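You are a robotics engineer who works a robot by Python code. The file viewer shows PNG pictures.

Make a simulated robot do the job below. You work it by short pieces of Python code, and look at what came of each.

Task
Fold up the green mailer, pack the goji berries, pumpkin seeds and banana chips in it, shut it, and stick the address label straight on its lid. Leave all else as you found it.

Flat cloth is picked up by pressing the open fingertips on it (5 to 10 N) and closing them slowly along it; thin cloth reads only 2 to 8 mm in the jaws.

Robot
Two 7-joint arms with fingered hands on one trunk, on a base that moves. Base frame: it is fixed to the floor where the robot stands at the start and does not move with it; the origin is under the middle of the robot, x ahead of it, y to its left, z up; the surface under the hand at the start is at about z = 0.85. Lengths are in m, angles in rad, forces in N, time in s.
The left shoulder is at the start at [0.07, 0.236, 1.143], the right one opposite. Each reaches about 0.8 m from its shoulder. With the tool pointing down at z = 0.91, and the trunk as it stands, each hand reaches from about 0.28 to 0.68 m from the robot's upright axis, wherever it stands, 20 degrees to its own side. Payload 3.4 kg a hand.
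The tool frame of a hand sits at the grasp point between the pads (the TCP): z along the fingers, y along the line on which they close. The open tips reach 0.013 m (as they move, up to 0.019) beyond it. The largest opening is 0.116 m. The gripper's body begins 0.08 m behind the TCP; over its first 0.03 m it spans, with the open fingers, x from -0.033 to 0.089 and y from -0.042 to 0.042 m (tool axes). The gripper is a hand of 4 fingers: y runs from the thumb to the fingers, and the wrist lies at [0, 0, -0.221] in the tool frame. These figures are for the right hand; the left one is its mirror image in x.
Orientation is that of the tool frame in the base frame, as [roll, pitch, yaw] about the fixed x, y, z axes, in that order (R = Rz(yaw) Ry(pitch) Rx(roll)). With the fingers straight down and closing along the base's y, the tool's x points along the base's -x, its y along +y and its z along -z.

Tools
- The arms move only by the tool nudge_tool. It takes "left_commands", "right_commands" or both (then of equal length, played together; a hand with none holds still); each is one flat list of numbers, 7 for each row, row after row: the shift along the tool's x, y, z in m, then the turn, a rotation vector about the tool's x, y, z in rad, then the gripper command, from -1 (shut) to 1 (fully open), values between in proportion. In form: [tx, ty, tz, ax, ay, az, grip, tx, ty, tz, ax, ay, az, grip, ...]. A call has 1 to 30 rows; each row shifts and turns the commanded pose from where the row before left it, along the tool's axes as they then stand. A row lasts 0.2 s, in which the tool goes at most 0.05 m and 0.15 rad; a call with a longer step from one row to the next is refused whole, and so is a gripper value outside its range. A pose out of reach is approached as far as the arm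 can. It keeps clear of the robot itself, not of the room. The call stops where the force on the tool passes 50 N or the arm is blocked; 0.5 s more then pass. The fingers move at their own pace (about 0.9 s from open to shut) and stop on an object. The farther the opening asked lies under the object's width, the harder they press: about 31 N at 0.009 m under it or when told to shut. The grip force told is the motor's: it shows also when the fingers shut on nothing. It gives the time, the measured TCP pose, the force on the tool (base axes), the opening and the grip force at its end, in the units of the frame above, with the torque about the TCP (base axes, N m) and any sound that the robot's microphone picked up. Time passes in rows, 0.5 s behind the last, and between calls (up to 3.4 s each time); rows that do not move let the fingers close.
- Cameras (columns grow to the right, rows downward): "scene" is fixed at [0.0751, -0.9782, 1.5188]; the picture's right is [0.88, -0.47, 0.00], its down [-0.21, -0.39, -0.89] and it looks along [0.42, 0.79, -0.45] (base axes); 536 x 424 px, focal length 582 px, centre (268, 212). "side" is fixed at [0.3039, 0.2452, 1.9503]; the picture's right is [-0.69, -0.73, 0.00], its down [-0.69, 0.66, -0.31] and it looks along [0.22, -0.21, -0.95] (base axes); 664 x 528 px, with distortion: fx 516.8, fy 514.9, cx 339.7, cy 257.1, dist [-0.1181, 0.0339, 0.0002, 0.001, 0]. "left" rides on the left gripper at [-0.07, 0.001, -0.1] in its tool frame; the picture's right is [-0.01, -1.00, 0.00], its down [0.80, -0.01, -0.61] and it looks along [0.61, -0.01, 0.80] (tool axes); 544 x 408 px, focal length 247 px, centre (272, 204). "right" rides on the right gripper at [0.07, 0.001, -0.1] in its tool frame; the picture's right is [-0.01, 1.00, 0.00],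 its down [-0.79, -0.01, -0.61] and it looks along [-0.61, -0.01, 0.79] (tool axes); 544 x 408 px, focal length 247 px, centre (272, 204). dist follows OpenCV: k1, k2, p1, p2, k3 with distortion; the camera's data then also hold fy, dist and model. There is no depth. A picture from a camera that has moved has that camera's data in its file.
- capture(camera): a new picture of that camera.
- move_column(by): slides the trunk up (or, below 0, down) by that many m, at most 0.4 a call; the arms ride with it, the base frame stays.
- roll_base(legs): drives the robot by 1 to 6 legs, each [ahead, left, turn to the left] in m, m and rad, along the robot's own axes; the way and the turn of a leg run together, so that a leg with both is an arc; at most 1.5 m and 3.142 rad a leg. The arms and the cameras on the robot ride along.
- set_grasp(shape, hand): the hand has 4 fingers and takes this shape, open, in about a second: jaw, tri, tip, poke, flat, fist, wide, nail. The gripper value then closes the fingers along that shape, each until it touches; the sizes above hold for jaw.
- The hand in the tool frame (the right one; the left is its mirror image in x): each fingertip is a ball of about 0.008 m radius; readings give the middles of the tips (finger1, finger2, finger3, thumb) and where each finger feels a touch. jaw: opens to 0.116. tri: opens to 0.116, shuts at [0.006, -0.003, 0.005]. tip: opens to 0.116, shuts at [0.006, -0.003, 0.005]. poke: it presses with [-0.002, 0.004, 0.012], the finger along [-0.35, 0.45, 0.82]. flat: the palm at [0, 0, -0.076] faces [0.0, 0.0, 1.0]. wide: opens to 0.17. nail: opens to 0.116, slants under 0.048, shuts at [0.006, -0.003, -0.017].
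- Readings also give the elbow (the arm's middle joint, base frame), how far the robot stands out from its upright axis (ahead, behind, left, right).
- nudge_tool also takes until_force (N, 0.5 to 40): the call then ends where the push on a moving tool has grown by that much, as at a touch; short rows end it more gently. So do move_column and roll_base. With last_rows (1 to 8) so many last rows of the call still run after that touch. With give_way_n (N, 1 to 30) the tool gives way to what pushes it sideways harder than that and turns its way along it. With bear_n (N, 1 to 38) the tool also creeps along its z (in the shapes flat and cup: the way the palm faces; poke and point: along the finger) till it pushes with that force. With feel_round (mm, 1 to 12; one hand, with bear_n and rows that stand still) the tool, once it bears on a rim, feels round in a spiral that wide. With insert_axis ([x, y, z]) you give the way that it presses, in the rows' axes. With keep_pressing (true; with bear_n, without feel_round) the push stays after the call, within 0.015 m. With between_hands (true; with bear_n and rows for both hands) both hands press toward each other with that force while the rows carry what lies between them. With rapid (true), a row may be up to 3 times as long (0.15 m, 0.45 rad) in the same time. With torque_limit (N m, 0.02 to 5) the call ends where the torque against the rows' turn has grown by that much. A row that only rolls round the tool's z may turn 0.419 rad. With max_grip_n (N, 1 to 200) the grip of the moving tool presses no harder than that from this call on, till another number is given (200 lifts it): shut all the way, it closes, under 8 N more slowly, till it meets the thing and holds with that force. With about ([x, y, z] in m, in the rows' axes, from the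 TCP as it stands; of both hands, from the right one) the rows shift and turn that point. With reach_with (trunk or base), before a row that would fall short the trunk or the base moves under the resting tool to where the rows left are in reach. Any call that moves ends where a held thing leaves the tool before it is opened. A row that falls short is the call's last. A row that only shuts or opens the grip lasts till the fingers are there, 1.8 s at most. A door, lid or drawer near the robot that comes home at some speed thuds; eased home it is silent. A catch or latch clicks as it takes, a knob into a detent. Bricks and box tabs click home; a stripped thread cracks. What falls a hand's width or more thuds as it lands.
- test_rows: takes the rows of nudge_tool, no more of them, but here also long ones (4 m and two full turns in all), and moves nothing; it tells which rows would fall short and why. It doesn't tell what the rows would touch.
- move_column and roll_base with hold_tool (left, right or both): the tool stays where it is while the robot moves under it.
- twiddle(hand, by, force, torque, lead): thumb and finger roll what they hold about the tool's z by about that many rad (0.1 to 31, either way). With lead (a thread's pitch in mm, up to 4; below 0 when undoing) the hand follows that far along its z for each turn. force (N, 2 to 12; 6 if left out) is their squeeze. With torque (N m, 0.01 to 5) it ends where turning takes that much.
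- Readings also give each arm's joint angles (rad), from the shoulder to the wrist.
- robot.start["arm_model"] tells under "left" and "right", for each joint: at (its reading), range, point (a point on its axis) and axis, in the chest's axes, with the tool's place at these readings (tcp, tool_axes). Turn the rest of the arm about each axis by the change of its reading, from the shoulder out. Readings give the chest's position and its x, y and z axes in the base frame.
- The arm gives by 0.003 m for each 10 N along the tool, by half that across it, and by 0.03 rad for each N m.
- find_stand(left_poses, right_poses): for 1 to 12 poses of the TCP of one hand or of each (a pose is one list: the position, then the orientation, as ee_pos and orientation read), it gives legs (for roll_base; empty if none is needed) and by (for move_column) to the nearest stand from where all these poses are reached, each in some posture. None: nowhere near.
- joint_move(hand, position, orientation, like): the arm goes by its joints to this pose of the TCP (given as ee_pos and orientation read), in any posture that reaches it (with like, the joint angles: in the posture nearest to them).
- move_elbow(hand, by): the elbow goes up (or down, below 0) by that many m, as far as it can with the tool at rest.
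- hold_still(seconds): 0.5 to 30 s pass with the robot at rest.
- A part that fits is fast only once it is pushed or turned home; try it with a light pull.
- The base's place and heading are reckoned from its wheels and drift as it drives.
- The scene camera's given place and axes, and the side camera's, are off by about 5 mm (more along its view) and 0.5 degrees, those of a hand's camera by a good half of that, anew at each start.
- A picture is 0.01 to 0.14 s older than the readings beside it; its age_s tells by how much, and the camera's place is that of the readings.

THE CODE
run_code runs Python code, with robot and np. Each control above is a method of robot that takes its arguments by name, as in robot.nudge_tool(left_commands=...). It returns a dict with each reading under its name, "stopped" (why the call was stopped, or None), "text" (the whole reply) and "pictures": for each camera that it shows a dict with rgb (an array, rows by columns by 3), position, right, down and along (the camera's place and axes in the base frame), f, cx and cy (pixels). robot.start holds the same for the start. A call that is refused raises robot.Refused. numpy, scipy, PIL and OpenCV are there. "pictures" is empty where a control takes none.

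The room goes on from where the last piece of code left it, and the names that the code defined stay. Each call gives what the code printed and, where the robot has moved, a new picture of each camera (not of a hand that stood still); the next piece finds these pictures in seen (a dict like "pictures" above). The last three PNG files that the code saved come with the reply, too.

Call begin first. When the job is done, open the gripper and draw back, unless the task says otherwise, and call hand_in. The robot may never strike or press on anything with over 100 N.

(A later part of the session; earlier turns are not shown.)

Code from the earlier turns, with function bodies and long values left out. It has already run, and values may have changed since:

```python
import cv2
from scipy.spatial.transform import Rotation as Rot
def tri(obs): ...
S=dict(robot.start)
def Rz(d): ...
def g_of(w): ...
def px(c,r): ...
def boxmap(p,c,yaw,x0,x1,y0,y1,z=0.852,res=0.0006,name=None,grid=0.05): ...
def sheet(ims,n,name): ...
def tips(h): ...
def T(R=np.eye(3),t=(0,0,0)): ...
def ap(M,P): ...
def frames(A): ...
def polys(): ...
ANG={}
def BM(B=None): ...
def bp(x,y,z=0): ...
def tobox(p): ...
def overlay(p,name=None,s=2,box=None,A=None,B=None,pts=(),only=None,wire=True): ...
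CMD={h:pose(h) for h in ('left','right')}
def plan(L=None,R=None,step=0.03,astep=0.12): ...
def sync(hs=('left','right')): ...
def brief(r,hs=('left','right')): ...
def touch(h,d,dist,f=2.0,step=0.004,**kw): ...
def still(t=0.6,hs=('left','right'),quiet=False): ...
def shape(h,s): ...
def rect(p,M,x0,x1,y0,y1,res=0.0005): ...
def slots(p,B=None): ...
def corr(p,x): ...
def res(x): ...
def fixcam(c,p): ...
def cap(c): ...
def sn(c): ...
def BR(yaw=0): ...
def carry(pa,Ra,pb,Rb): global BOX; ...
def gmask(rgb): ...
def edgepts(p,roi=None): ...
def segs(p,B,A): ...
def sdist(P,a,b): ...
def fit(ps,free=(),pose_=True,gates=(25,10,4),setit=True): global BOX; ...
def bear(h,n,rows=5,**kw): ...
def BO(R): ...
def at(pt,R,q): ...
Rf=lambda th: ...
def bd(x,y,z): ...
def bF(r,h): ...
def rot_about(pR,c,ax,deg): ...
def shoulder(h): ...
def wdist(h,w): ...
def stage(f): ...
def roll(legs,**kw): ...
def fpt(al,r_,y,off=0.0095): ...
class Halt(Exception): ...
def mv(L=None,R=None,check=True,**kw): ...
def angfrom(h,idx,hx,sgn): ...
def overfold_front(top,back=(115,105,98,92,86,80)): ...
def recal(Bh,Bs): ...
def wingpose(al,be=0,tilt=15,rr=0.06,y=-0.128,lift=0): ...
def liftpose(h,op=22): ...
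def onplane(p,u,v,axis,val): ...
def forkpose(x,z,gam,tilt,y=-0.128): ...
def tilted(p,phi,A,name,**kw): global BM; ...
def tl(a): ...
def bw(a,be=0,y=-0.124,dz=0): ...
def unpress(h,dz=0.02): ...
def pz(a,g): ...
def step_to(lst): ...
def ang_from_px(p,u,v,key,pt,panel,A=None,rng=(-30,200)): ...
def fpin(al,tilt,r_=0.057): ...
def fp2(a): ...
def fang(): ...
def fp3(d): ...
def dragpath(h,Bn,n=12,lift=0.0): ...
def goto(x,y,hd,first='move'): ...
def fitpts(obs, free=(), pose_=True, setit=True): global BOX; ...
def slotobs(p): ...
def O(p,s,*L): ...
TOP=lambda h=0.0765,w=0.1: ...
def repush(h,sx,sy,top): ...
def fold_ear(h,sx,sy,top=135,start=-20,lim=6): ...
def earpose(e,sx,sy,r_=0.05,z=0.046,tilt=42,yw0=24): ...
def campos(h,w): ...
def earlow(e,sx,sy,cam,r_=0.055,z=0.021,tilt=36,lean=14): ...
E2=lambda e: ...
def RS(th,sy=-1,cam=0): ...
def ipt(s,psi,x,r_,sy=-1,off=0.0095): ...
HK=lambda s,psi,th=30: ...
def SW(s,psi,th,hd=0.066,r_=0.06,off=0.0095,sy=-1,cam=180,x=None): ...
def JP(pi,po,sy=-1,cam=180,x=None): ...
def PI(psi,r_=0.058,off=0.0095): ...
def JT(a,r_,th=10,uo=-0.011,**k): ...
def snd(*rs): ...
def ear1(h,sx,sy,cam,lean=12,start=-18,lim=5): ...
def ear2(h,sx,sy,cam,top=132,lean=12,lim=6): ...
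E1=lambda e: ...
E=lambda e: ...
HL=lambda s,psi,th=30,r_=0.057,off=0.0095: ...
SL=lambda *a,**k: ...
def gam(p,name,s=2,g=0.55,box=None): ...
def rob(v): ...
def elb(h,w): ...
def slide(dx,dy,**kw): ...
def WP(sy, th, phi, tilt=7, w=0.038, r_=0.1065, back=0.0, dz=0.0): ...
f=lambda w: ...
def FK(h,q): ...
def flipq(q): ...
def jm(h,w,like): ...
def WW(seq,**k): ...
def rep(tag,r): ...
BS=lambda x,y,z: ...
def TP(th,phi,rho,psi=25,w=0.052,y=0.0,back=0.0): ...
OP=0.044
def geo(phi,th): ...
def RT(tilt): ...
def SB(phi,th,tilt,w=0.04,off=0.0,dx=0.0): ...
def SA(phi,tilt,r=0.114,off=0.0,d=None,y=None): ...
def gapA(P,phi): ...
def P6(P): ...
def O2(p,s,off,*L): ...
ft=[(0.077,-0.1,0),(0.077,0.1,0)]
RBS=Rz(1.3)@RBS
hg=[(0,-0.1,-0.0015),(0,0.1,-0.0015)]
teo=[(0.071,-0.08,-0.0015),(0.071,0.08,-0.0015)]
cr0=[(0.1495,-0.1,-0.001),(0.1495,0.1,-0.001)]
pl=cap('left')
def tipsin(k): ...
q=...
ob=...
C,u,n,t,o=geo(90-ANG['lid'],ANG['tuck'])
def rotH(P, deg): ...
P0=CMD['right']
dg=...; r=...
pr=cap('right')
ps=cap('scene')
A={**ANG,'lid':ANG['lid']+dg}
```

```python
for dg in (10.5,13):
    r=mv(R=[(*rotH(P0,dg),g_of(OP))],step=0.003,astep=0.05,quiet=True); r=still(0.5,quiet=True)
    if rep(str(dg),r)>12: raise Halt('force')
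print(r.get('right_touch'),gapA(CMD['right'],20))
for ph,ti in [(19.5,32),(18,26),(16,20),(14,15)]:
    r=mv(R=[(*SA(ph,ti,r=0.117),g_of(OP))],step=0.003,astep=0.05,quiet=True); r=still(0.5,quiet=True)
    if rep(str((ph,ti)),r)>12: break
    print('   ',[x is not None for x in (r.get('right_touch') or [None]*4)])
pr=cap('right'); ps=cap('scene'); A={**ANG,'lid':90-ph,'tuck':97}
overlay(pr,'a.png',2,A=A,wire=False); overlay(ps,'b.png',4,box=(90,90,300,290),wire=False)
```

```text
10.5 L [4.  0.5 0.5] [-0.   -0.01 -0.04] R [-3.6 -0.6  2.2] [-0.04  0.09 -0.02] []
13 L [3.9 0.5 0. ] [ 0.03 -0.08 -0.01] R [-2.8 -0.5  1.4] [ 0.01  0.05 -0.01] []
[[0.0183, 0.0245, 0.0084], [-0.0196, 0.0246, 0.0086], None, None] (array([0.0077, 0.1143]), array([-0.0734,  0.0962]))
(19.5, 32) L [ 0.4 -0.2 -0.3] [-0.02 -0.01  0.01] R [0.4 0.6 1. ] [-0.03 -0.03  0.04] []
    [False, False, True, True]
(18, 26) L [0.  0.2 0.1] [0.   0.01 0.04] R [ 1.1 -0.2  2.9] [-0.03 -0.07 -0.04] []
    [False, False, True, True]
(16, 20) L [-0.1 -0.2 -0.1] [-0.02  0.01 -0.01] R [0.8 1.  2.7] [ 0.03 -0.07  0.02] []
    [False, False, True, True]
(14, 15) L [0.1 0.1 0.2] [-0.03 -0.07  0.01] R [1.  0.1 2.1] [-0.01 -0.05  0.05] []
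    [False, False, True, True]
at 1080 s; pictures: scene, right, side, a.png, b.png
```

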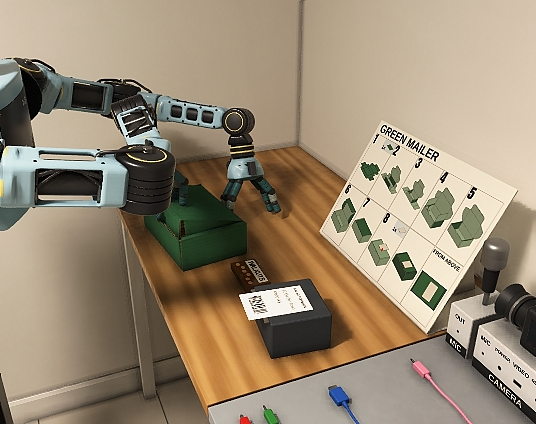

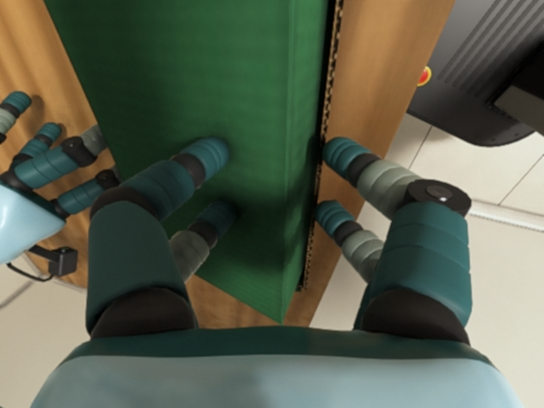

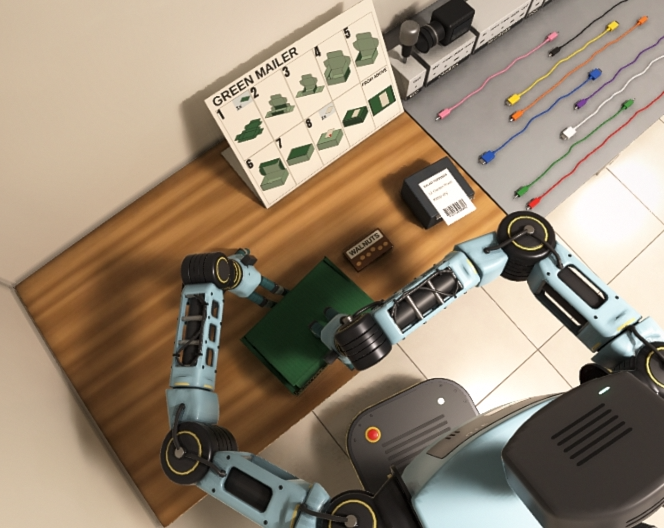

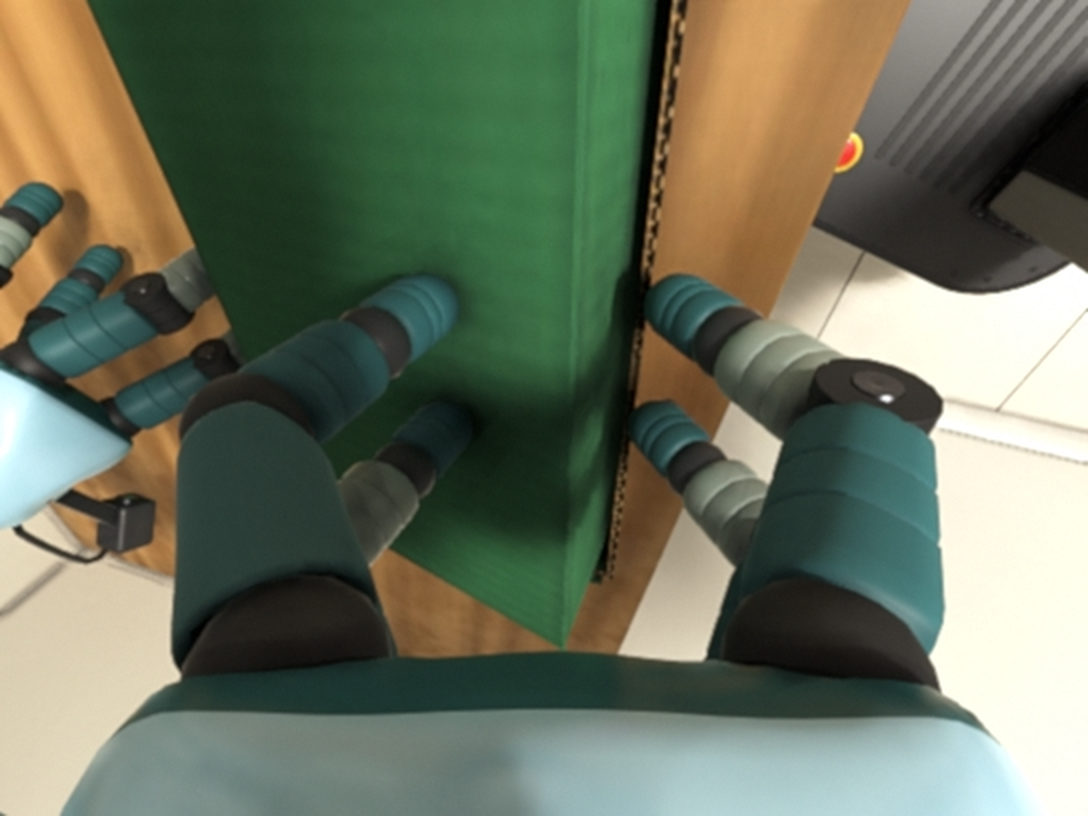

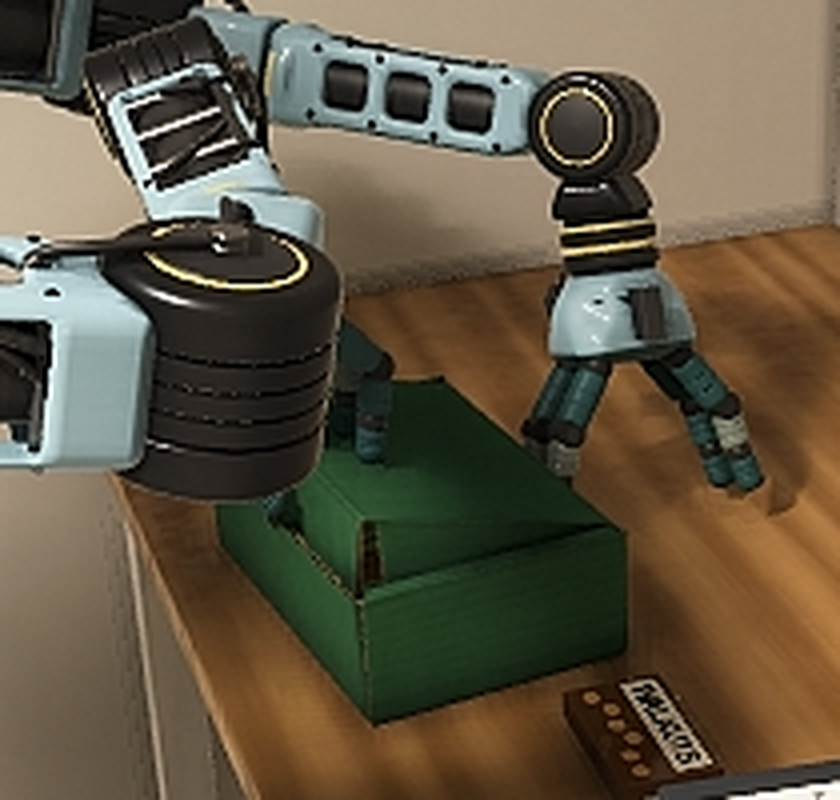

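```python
for ph,ti in [(11,9),(8,5),(5,2),(3,0),(1.5,0)]:
    r=mv(R=[(*SA(ph,ti,r=0.119),g_of(OP))],step=0.003,astep=0.05,quiet=True); r2=still(0.5,quiet=True)
    if rep(str((ph,ti)),r2)>12: break
    print('   ',snd(r),[x is not None for x in (r2.get('right_touch') or [None]*4)],[tobox(v).round(4) for v in tips('right')[2:]])
pr=cap('right'); ps=cap('scene')
overlay(pr,'a.png',2,wire=False); overlay(ps,'b.png',4,box=(90,90,300,290),wire=False)
```

```text
(11, 9) L [-0.   0.1 -0.1] [ 0.03 -0.01  0.  ] R [1.  0.3 1.6] [-0.04 -0.04  0.03] []
    [] [False, False, False, True] [array([-0.0381,  0.0044,  0.1096]), array([-0.0379, -0.0338,  0.1097])]
(8, 5) L [0.1 0.3 0. ] [-0.02  0.   -0.03] R [ 1.4 -0.4  1.9] [-0.05 -0.06 -0.01] []
    [] [False, False, False, True] [array([-0.0401,  0.0047,  0.1033]), array([-0.0398, -0.0328,  0.1029])]
(5, 2) L [ 0.   0.5 -0.2] [-0.01  0.   -0.01] R [ 0.2 -0.8  1.8] [-0.02 -0.08  0.  ] []
    [] [False, False, False, True] [array([-0.0403,  0.0024,  0.0986]), array([-0.0407, -0.0346,  0.0978])]
(3, 0) L [0.1 0.  0.1] [-0.04  0.    0.02] R [0.4 0.6 1.6] [-0.03 -0.06  0.02] []
    [] [False, False, False, True] [array([-0.042 ,  0.003 ,  0.0958]), array([-0.0417, -0.0343,  0.0955])]
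(1.5, 0) L [-0.  -0.  -0.2] [ 0.02  0.01 -0.01] R [0.3 0.9 1.7] [ 0.   -0.08  0.02] []
    [] [False, False, False, True] [array([-0.0439,  0.0024,  0.0917]), array([-0.0434, -0.035 ,  0.0914])]
at 1087 s; pictures: scene, right, side, a.png, b.png
```

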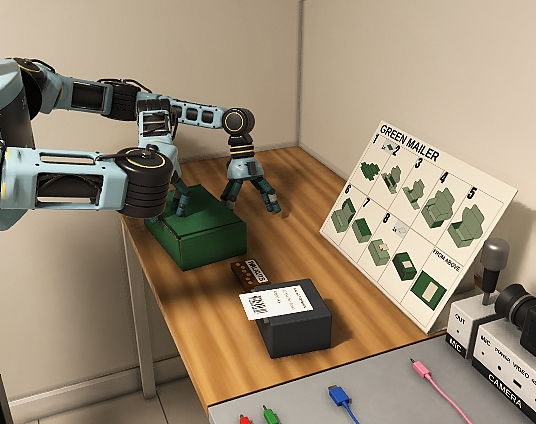

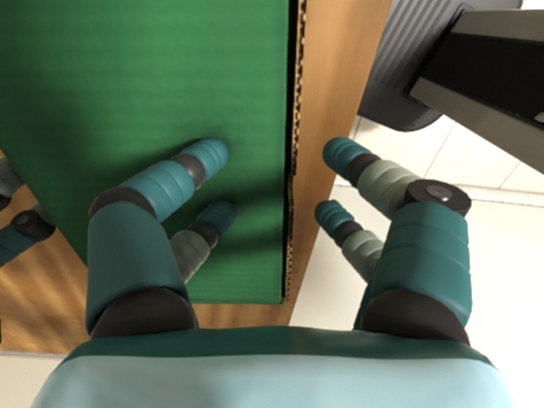

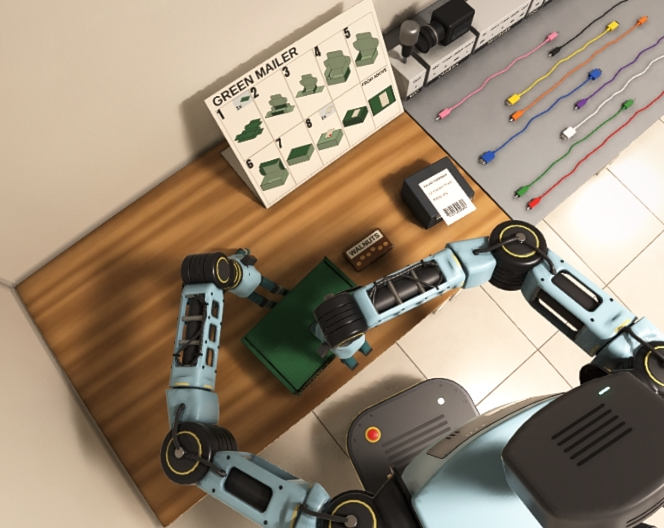

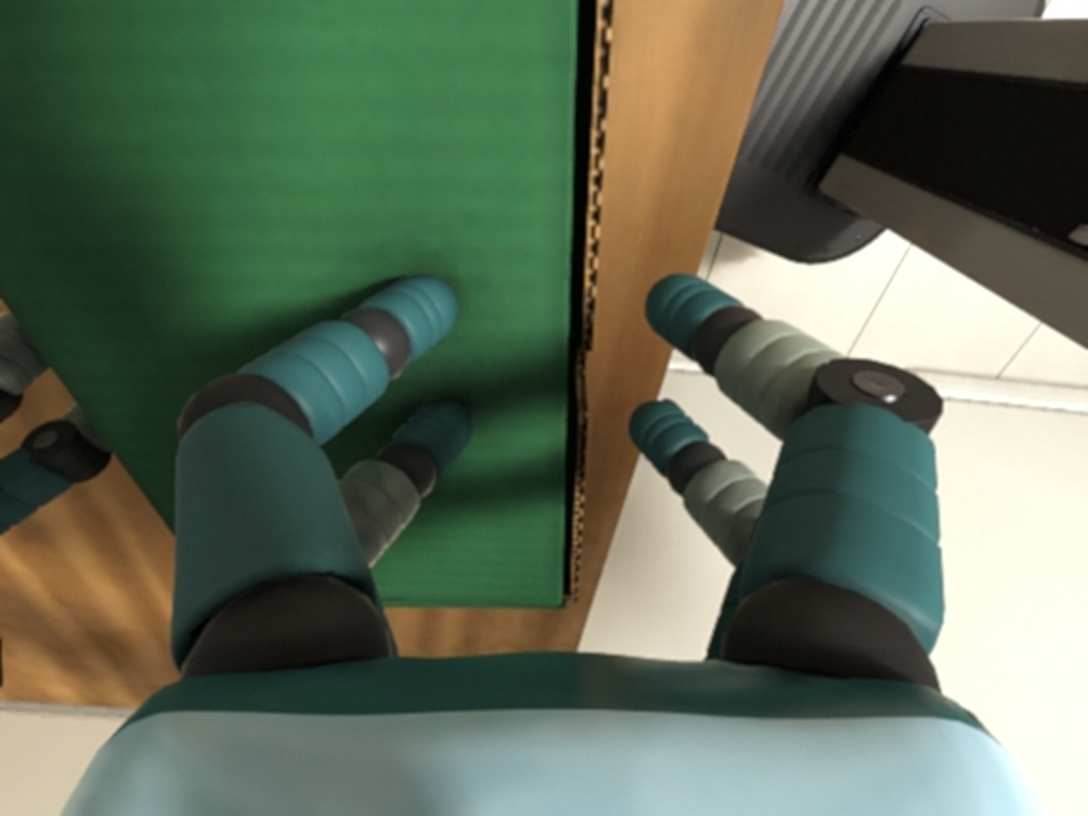

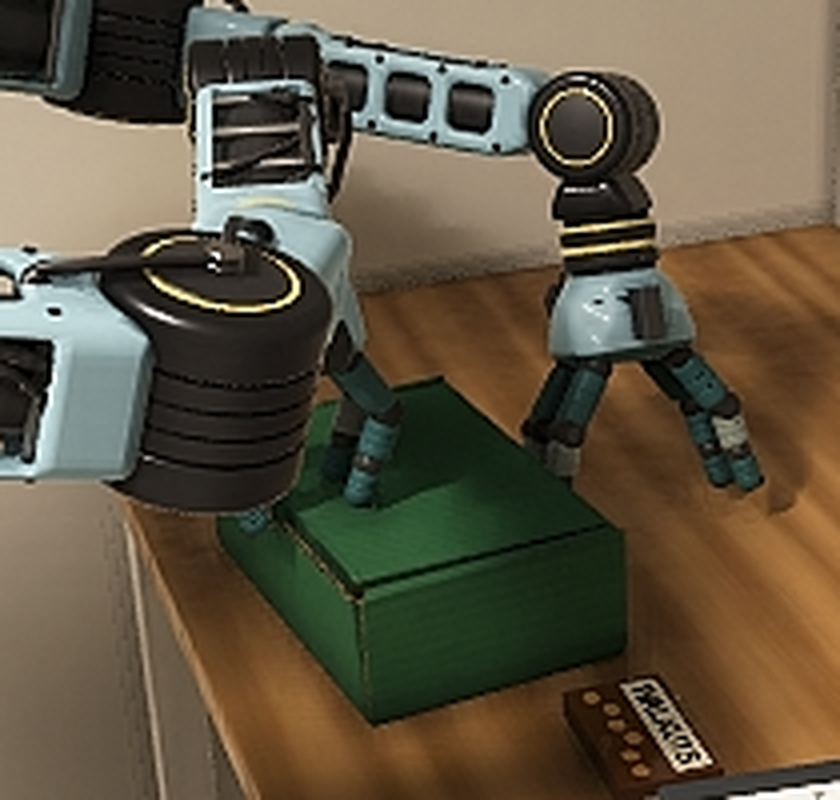

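```python
p,R=CMD['right']
for i in range(1,9):
    r=mv(R=[(p+[0,0,-0.002*i],R,g_of(OP))],step=0.001,quiet=True); r2=still(0.5,quiet=True)
    f=rep(str(i),r2); print('   ',snd(r),[x is not None for x in (r2.get('right_touch') or [None]*4)],[tobox(v).round(4)[2] for v in tips('right')[2:]])
    if f>7: break
pr=cap('right'); ps=cap('scene')
overlay(ps,'b.png',4,box=(90,90,300,290),wire=False)
```

```text
1 L [-0.1  0.   0. ] [ 0.01 -0.01  0.  ] R [ 0.5 -0.2  1.8] [ 0.01 -0.07  0.02] []
    [] [False, False, False, True] [np.float64(0.0891), np.float64(0.0893)]
2 L [0.  0.2 0.3] [ 0.01 -0.01  0.01] R [0.1 0.1 0.1] [-0.02  0.    0.  ] []
    [] [False, False, False, False] [np.float64(0.0857), np.float64(0.0864)]
3 L [ 0.4  0.1 -0.1] [-0.02  0.01  0.  ] R [ 0.1 -0.4  2.2] [ 0.02 -0.05  0.  ] []
    [] [False, False, True, False] [np.float64(0.0831), np.float64(0.0842)]
4 L [ 0.  -0.1  0.2] [-0.01  0.02 -0.02] R [ 0.  -1.2  5.2] [ 0.11 -0.21 -0.04] []
    [] [False, False, True, False] [np.float64(0.0836), np.float64(0.0847)]
5 L [-0.2 -0.1  0.1] [-0.01  0.   -0.02] R [ 0.9 -1.9  9.2] [-0.13 -0.29 -0.08] []
    [] [False, False, True, True] [np.float64(0.0842), np.float64(0.0842)]
at 1093 s; pictures: scene, right, side, b.png
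```

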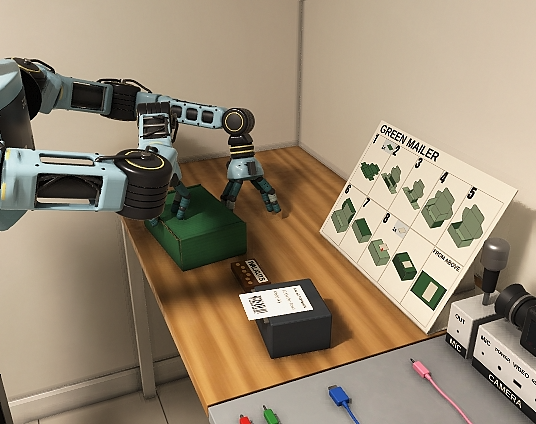

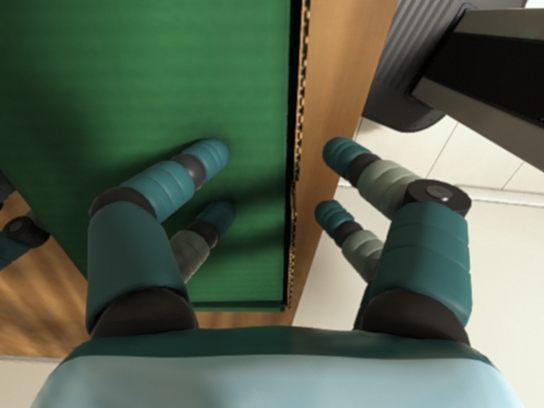

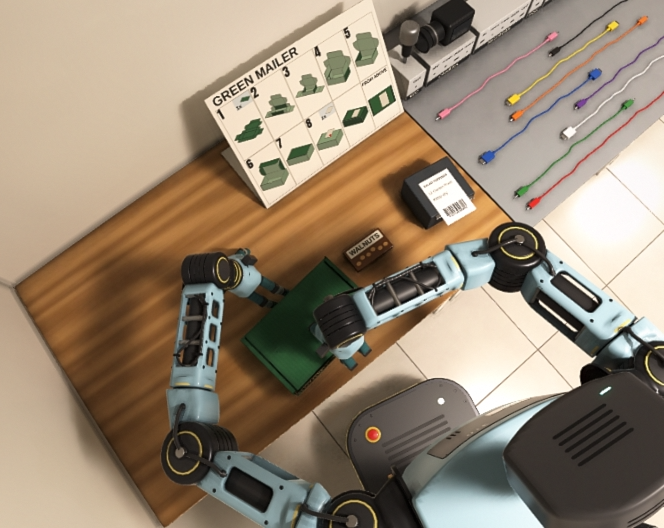

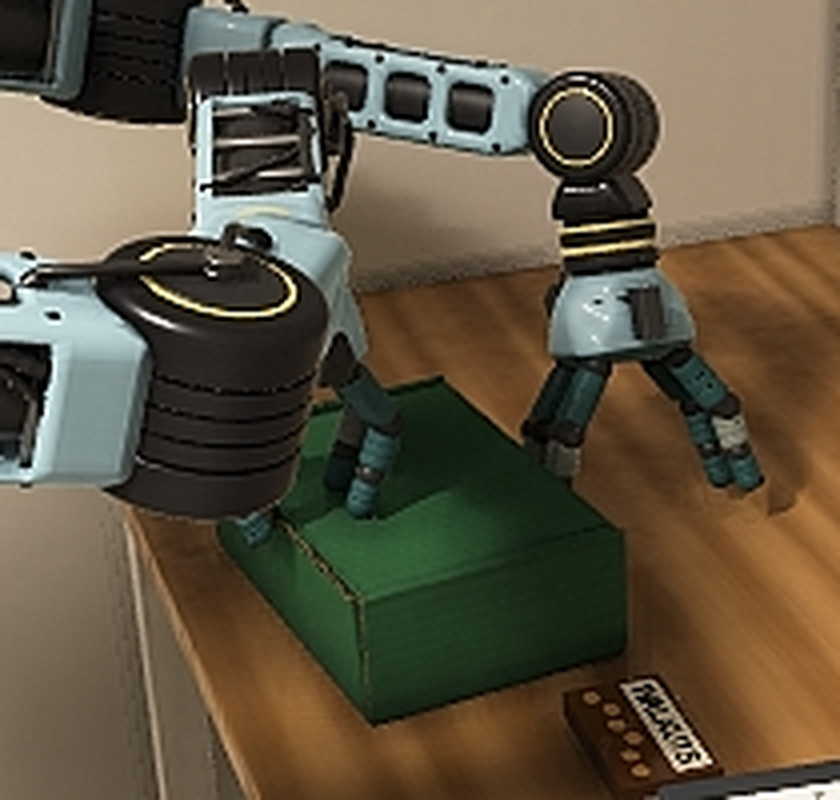

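```python
for dz in (-0.005,-0.002,0.002,0.008):
    r=mv(R=[(p+[0,0,dz],R,g_of(OP))],step=0.002,quiet=True); r2=still(0.5,quiet=True); rep(str(dz),r2)
r=mv(R=[(p+[0,0,0.10],R,g_of(OP))],L=[(*BS(0.10,0,0.04),1)],step=0.015)
r=mv(L=[(*BS(0.105,0,0.12),1),(*BS(0.10,0.12,0.18),1)],step=0.02)
r=still(2.0)
pr=cap('right'); ps=cap('scene'); ANG.update({'lid':90,'tuck':88})
overlay(pr,'a.png',2,only=('lid','front','tL','tR')); overlay(ps,'b.png',4,box=(90,90,300,290),wire=False)
```

```text
-0.005 L [-0.1 -0.2  0.1] [0.   0.   0.01] R [-0.1 -0.2  0.2] [ 0.03 -0.05  0.03] []
-0.002 L [-0.2  0.4 -0.1] [-0.03  0.01  0.  ] R [ 0.  -0.5 -0. ] [0.01 0.03 0.07] []
0.002 L [-0.1 -0.1  0.1] [0.03 0.01 0.02] R [-0.2  0.2  0.1] [-0.   -0.04  0.02] []
0.008 L [0.  0.1 0. ] [ 0.    0.02 -0.02] R [-0.   0.1 -0.1] [-0.01 -0.02 -0.02] []
t=1101.4
 l p=[0.6465 0.1841 0.8914] box=[0.1653 0.0008 0.0399] o=[176.9 -20.1 -86.2] F=[0.3, 0.8, -0.2] T=[0.0, 0.02, -0.02] open=0.1156 gf=0.0 elbow=[0.4  0.44 1.13]
 r p=[0.4115 0.1523 1.0448] box=[-0.0713 -0.0145  0.1933] o=[180.    0.1 -86.1] F=[0.9, -1.3, 0.3] T=[0.01, 0.02, 0.03] open=0.0420 gf=0.2 elbow=[ 0.3  -0.13  1.22]
t=1104.3
 l p=[0.6387 0.3043 1.0325] box=[0.166  0.1212 0.181 ] o=[176.8 -20.2 -86.1] F=[0.2, -0.3, 0.5] T=[-0.02, -0.01, 0.01] open=0.1156 gf=0.0 elbow=[0.37 0.51 1.18]
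t=1106.3
 l p=[0.6388 0.3043 1.0326] box=[0.1661 0.1212 0.1811] o=[176.8 -20.1 -86.2] F=[0.1, -0.2, -0.5] T=[-0.02, -0.02, 0.0] open=0.1156 gf=0.0 elbow=[0.37 0.51 1.18]
 r p=[0.4109 0.1516 1.0448] box=[-0.0719 -0.0152  0.1933] o=[180.    0.2 -86.1] F=[-0.1, 0.6, 0.3] T=[0.04, 0.02, -0.04] open=0.0420 gf=0.0 elbow=[ 0.31 -0.13  1.21]
  left_mean force: [0.14, 0.04, -0.28]
  right_mean force: [-0.02, 0.1, -0.14]
at 1106 s; pictures: scene, right, left, side, a.png, b.png
```

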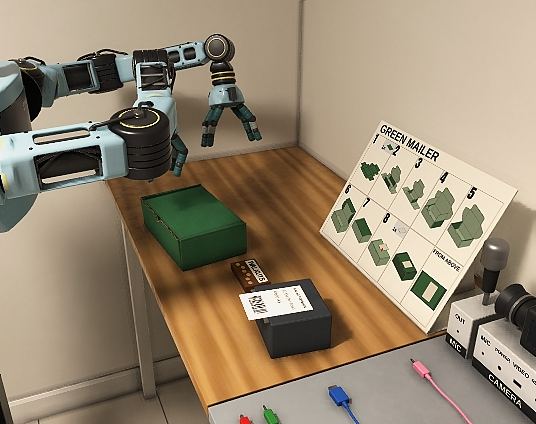

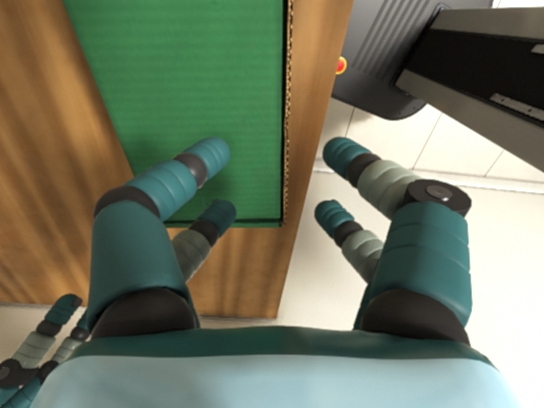

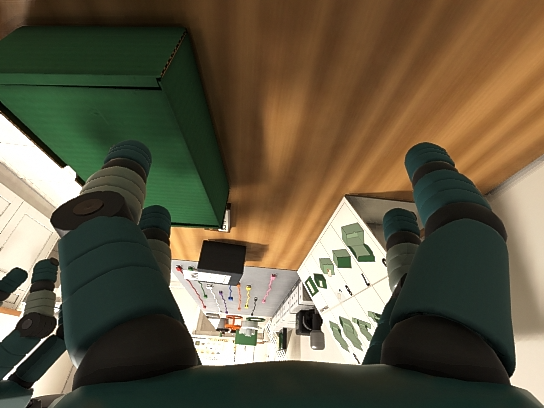

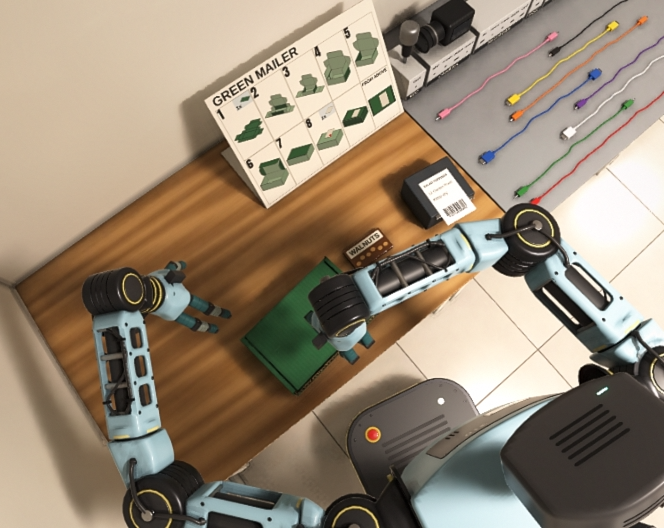

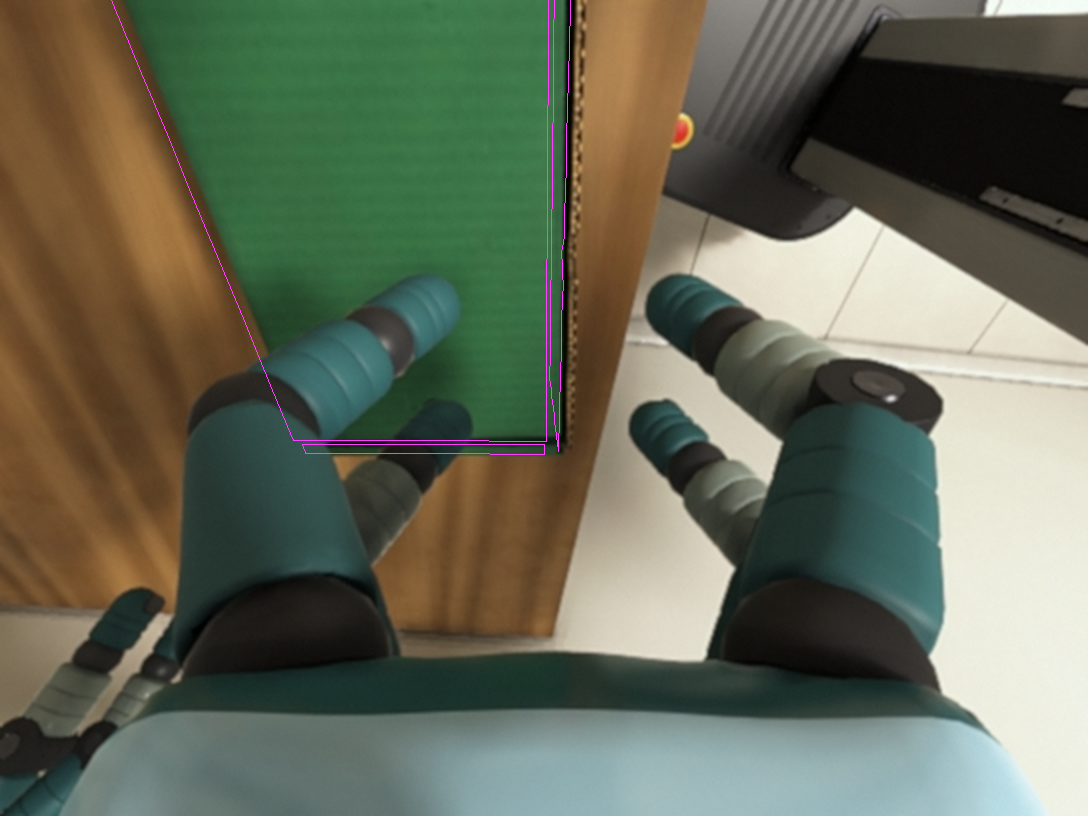

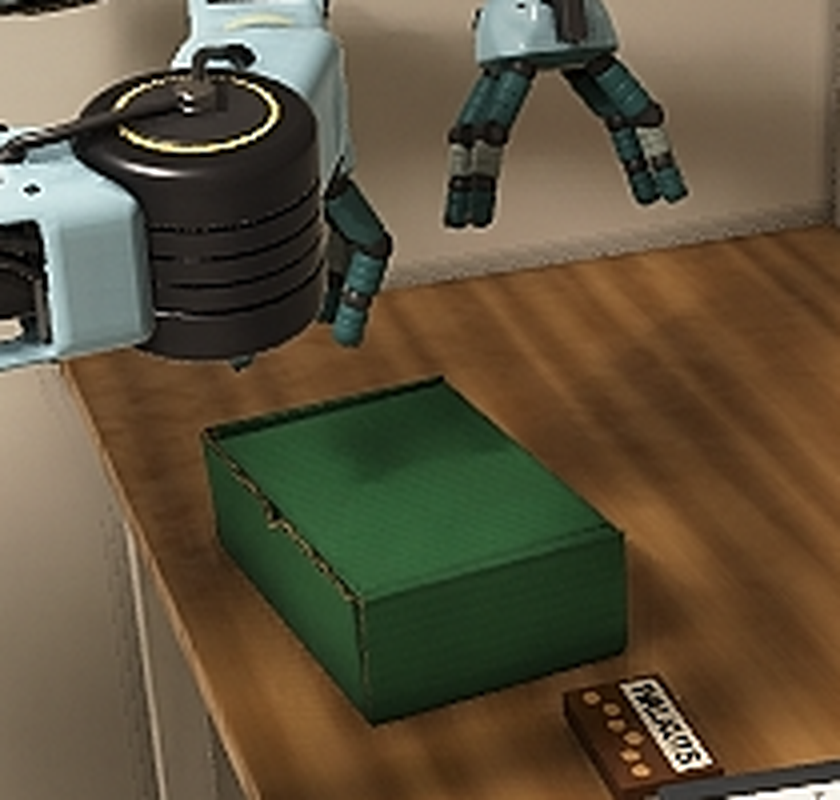

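```python
ps=cap('scene'); pd=cap('side')
overlay(ps,'a.png',8,box=(225,260,345,370),wire=False)
overlay(pd,'b.png',9,box=(390,140,490,235),wire=False)
overlay(ps,'c.png',6,box=(345,215,485,325),wire=False)
```

```text
at 1106 s; pictures: a.png, b.png, c.png
```

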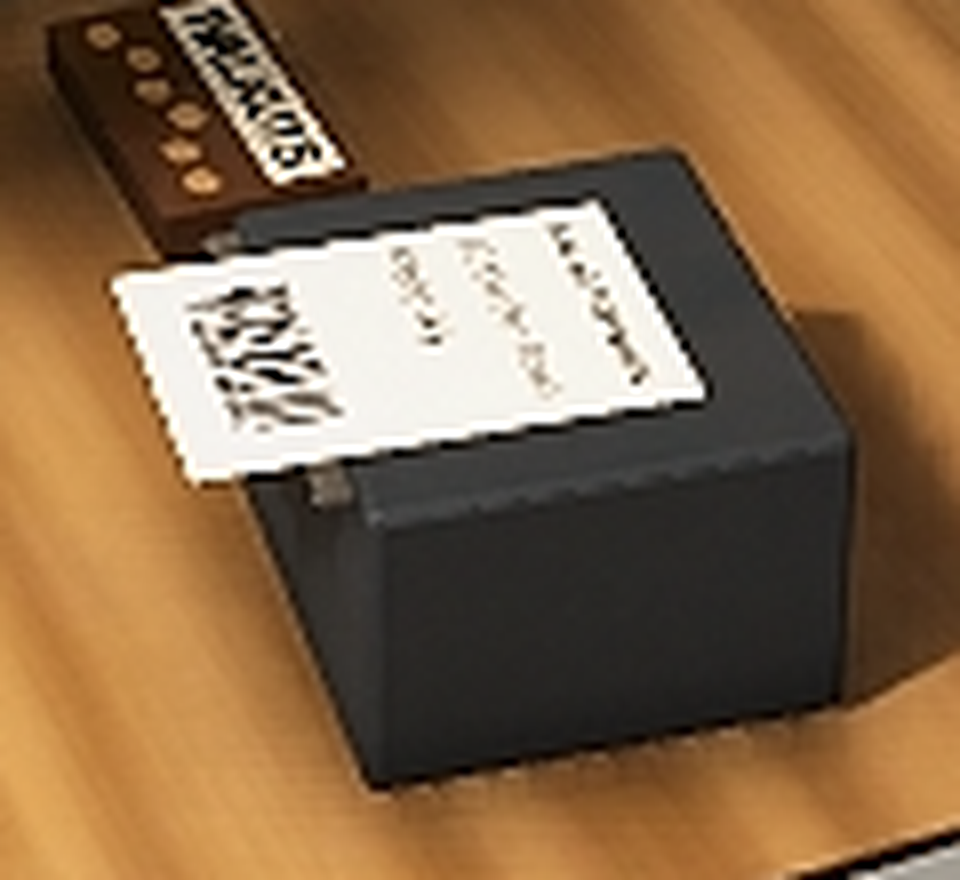

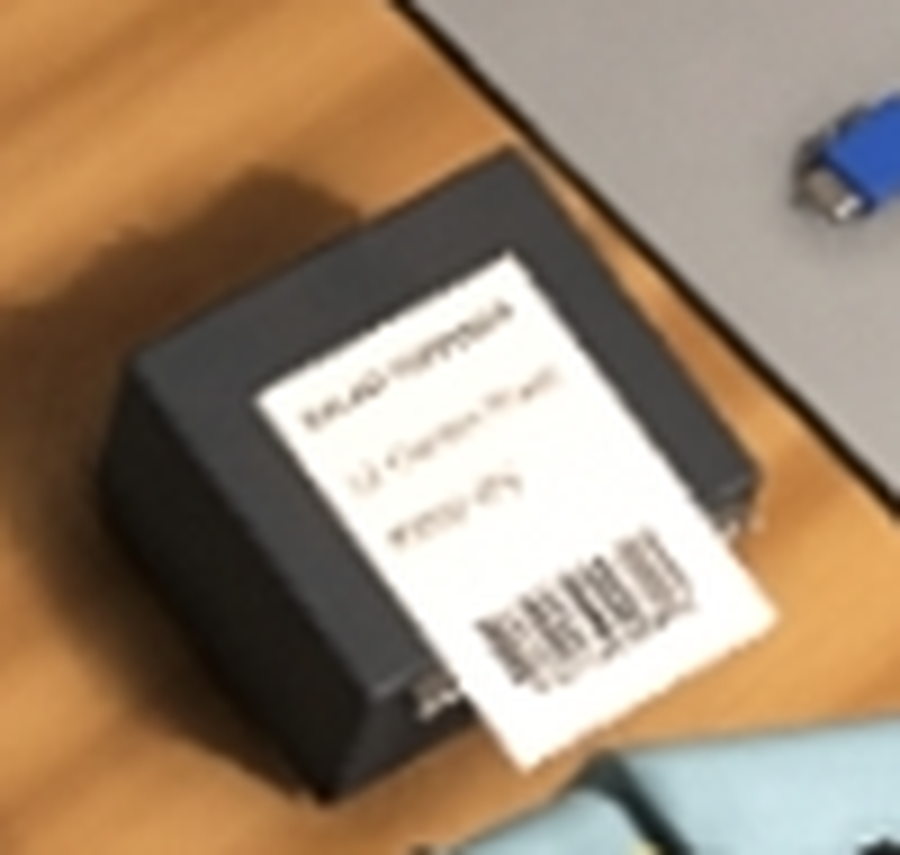

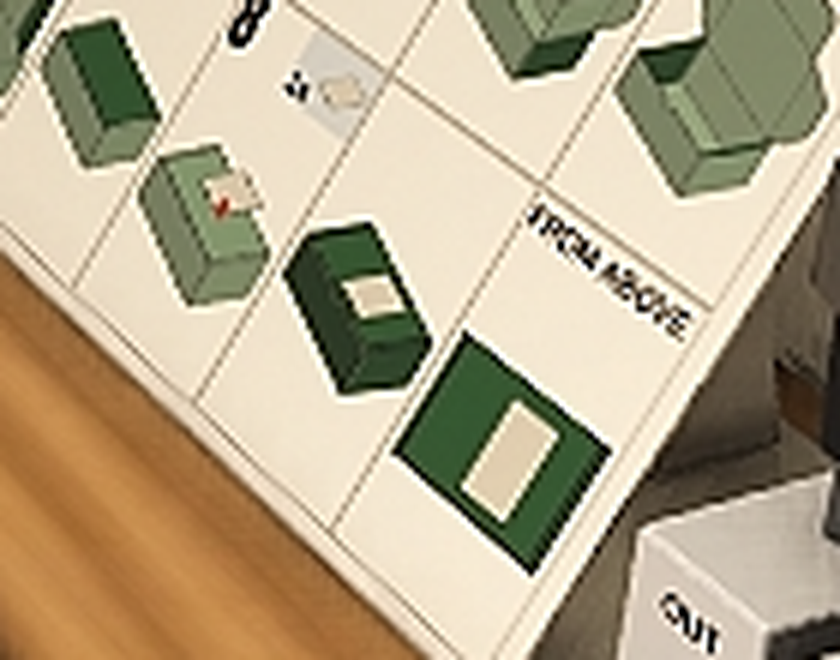

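```python
sc=[(110,275),(598,202),(708,398),(195,484)]; sd=[(526,772),(254,398),(512,252),(778,617)]
LC=[]
for a,b in zip(sc,sd):
    X,e=tri([(ps,a[0]/8+225,a[1]/8+260),(pd,b[0]/9+390,b[1]/9+140)]); LC.append(X); print(X.round(4),e)
LC=np.array(LC); print([np.linalg.norm(LC[i]-LC[(i+1)%4]).round(4) for i in range(4)]); d=(LC[1]-LC[0]+LC[2]-LC[3]); print(np.degrees(np.arctan2(d[1],d[0])),LC.mean(0))
for a,b in [((228,215),(372,692)),((683,148),(135,358)),((853,432),(511,148)),((380,523),(760,468))]:
    X,e=tri([(ps,a[0]/8+225,a[1]/8+260),(pd,b[0]/9+390,b[1]/9+140)]); print('printer',X.round(4),e)
Hm=cv2.getPerspectiveTransform(np.float32([(465,330),(613,452),(533,577),(391,452)]),np.float32([(0.122,0.078),(-0.122,0.078),(-0.122,-0.078),(0.122,-0.078)]))
q=cv2.perspectiveTransform(np.float32([[(517,399),(559,433),(504,524),(461,489)]]),Hm)[0]; print('sheet (y,x)',q.round(4),q.mean(0))
```

```text
[ 0.4365 -0.1923  0.9259] [array([ 1.3, -0.5]), array([0.5, 1. ])]
[ 0.5492 -0.215   0.9243] [array([ 1.5, -0.6]), array([0.5, 1.3])]
[ 0.5331 -0.2908  0.9246] [array([ 2.1, -0.9]), array([0.7, 1.6])]
[ 0.422  -0.2673  0.9244] [array([ 1.9, -0.7]), array([0.7, 1.4])]
[np.float64(0.115), np.float64(0.0775), np.float64(0.1135), np.float64(0.0764)]
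-11.647832495746638 [ 0.4852 -0.2414  0.9248]
printer [ 0.474  -0.18    0.9238] [array([ 2.4, -0.9]), array([1. , 1.9])]
printer [ 0.5782 -0.2025  0.9225] [array([ 0.9, -0.4]), array([0.3, 0.8])]
printer [ 0.5546 -0.3133  0.9227] [array([ 1.7, -0.8]), array([0.5, 1.3])]
printer [ 0.4518 -0.2943  0.9225] [array([ 2.1, -0.8]), array([0.8, 1.5])]
sheet (y,x) [[ 0.016   0.0565]
 [-0.0526  0.0572]
 [-0.0551 -0.0554]
 [ 0.0162 -0.0575]] [-0.0189  0.0002]
at 1106 s; pictures: none, as the robot has not moved
```

```python
Hd=np.degrees(S['robot x, y, heading'][2])
pL,RL=CMD['left']; pR,RR=CMD['right']
r=mv(L=[(pL+[0,0,0.05],RL,1),(rob([0.47,0.22,1.10]),Rz(Hd+20)@RBS,1)],R=[(pR+[0,0,0.05],RR,g_of(0.03)),(rob([0.45,-0.15,1.10]),Rz(Hd-4)@RT(20),g_of(0.03))],step=0.03)
r=goto(-0.15,-0.03,-5,first='move')
r=still(0.6)
```

```text
t=1110.2
 l p=[0.548  0.1975 1.1006] box=[0.068  0.021  0.2491] o=[177.  -20.3 -82.8] F=[-0.1, 0.6, -0.2] T=[0.01, 0.0, 0.0] open=0.1156 gf=0.2 elbow=[0.38 0.5  1.2 ]
 r p=[ 0.4217 -0.1525  1.0989] box=[-0.0825 -0.3193  0.2474] o=[-160.1    0.2 -106.9] F=[-0.6, 0.5, 0.2] T=[0.04, 0.01, -0.03] open=0.0274 gf=0.1 elbow=[ 0.16 -0.36  1.24]
robot [-0.156, -0.0294, -0.078] [0.554, 0.263, 0.536, 0.494] None
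t=1114.5
 l p=[0.3352 0.1492 1.0998] box=[-0.1476 -0.0123  0.2483] o=[177.  -19.9 -71.2] F=[0.0, 0.1, -0.4] T=[0.04, 0.0, 0.02] open=0.1156 gf=0.1 elbow=[0.11 0.41 1.19]
 r p=[ 0.2837 -0.2185  1.0981] box=[-0.2247 -0.3755  0.2466] o=[-160.1    0.2  -95.2] F=[0.5, 0.6, 0.6] T=[0.02, 0.02, 0.02] open=0.0274 gf=0.0 elbow=[ 0.07 -0.48  1.24]
  left_mean force: [-0.16, 0.12, -0.25]
  right_mean force: [0.14, -0.29, -0.26]
at 1115 s; pictures: scene, right, left, side
```

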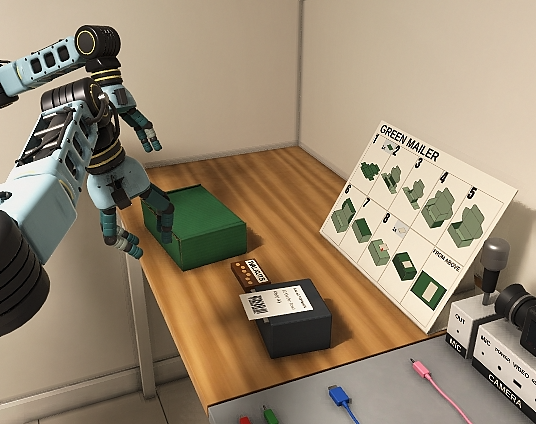

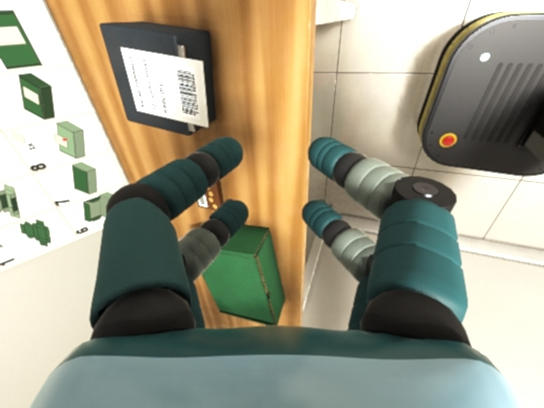

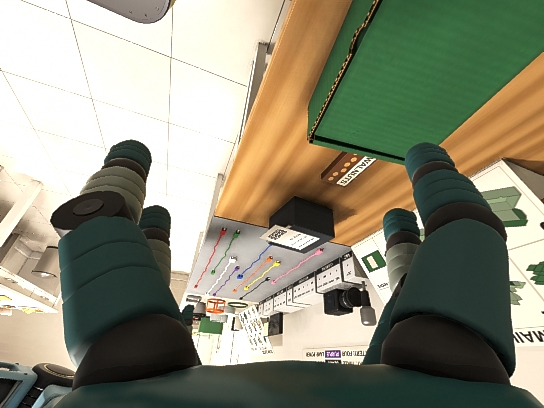

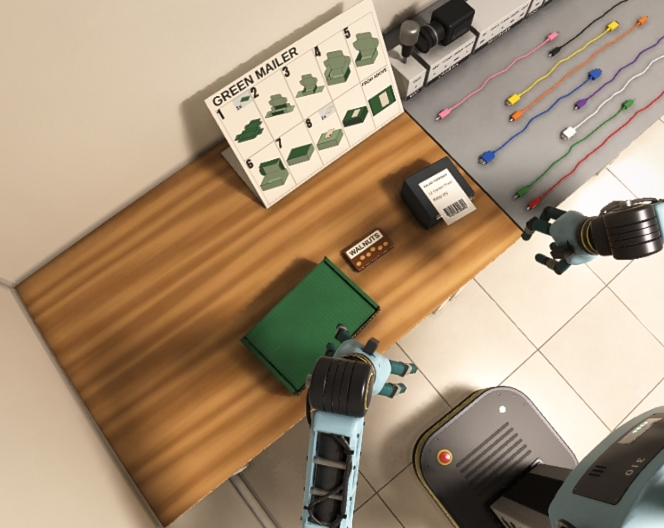

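```python
def RL_(tilt,yaw):
    b=np.radians(tilt); z=np.array([np.sin(b),0,-np.cos(b)]); x=np.array([0,-1.0,0]); return Rz(yaw)@np.c_[x,np.cross(z,x),z]
V1=(np.array([0.46,-0.175,1.00]),RL_(30,-11.6)); V2=(np.array([0.39,-0.16,0.965]),RL_(65,-11.6))
r=mv(R=[(np.array([0.40,-0.19,1.08]),RL_(30,-11.6),g_of(0.03)),(*V1,g_of(0.03))],step=0.03); still(0.8,quiet=True); p1=cap('right')
r=mv(R=[(*V2,g_of(0.03))],step=0.02); still(0.8,quiet=True); p2=cap('right')
overlay(p1,'a.png',3,box=(120,0,460,260),wire=False,pts=LC); overlay(p2,'b.png',3,box=(120,0,460,260),wire=False,pts=LC)
```

```text
t=1116.9
 r p=[ 0.4596 -0.176   1.0018] box=[-0.0463 -0.3454  0.1503] o=[-150.1   -0.2 -101.4] F=[-0.2, 0.5, -0.5] T=[-0.02, 0.02, -0.02] open=0.0274 gf=0.1 elbow=[ 0.15 -0.39  1.2 ]
t=1119.6
 r p=[ 0.3905 -0.1593  0.9652] box=[-0.1141 -0.3239  0.1137] o=[-115.    -0.2 -101.4] F=[-1.2, 0.4, 0.2] T=[-0.02, 0.0, -0.01] open=0.0276 gf=0.1 elbow=[ 0.13 -0.4   1.16]
at 1120 s; pictures: scene, right, side, a.png, b.png
```

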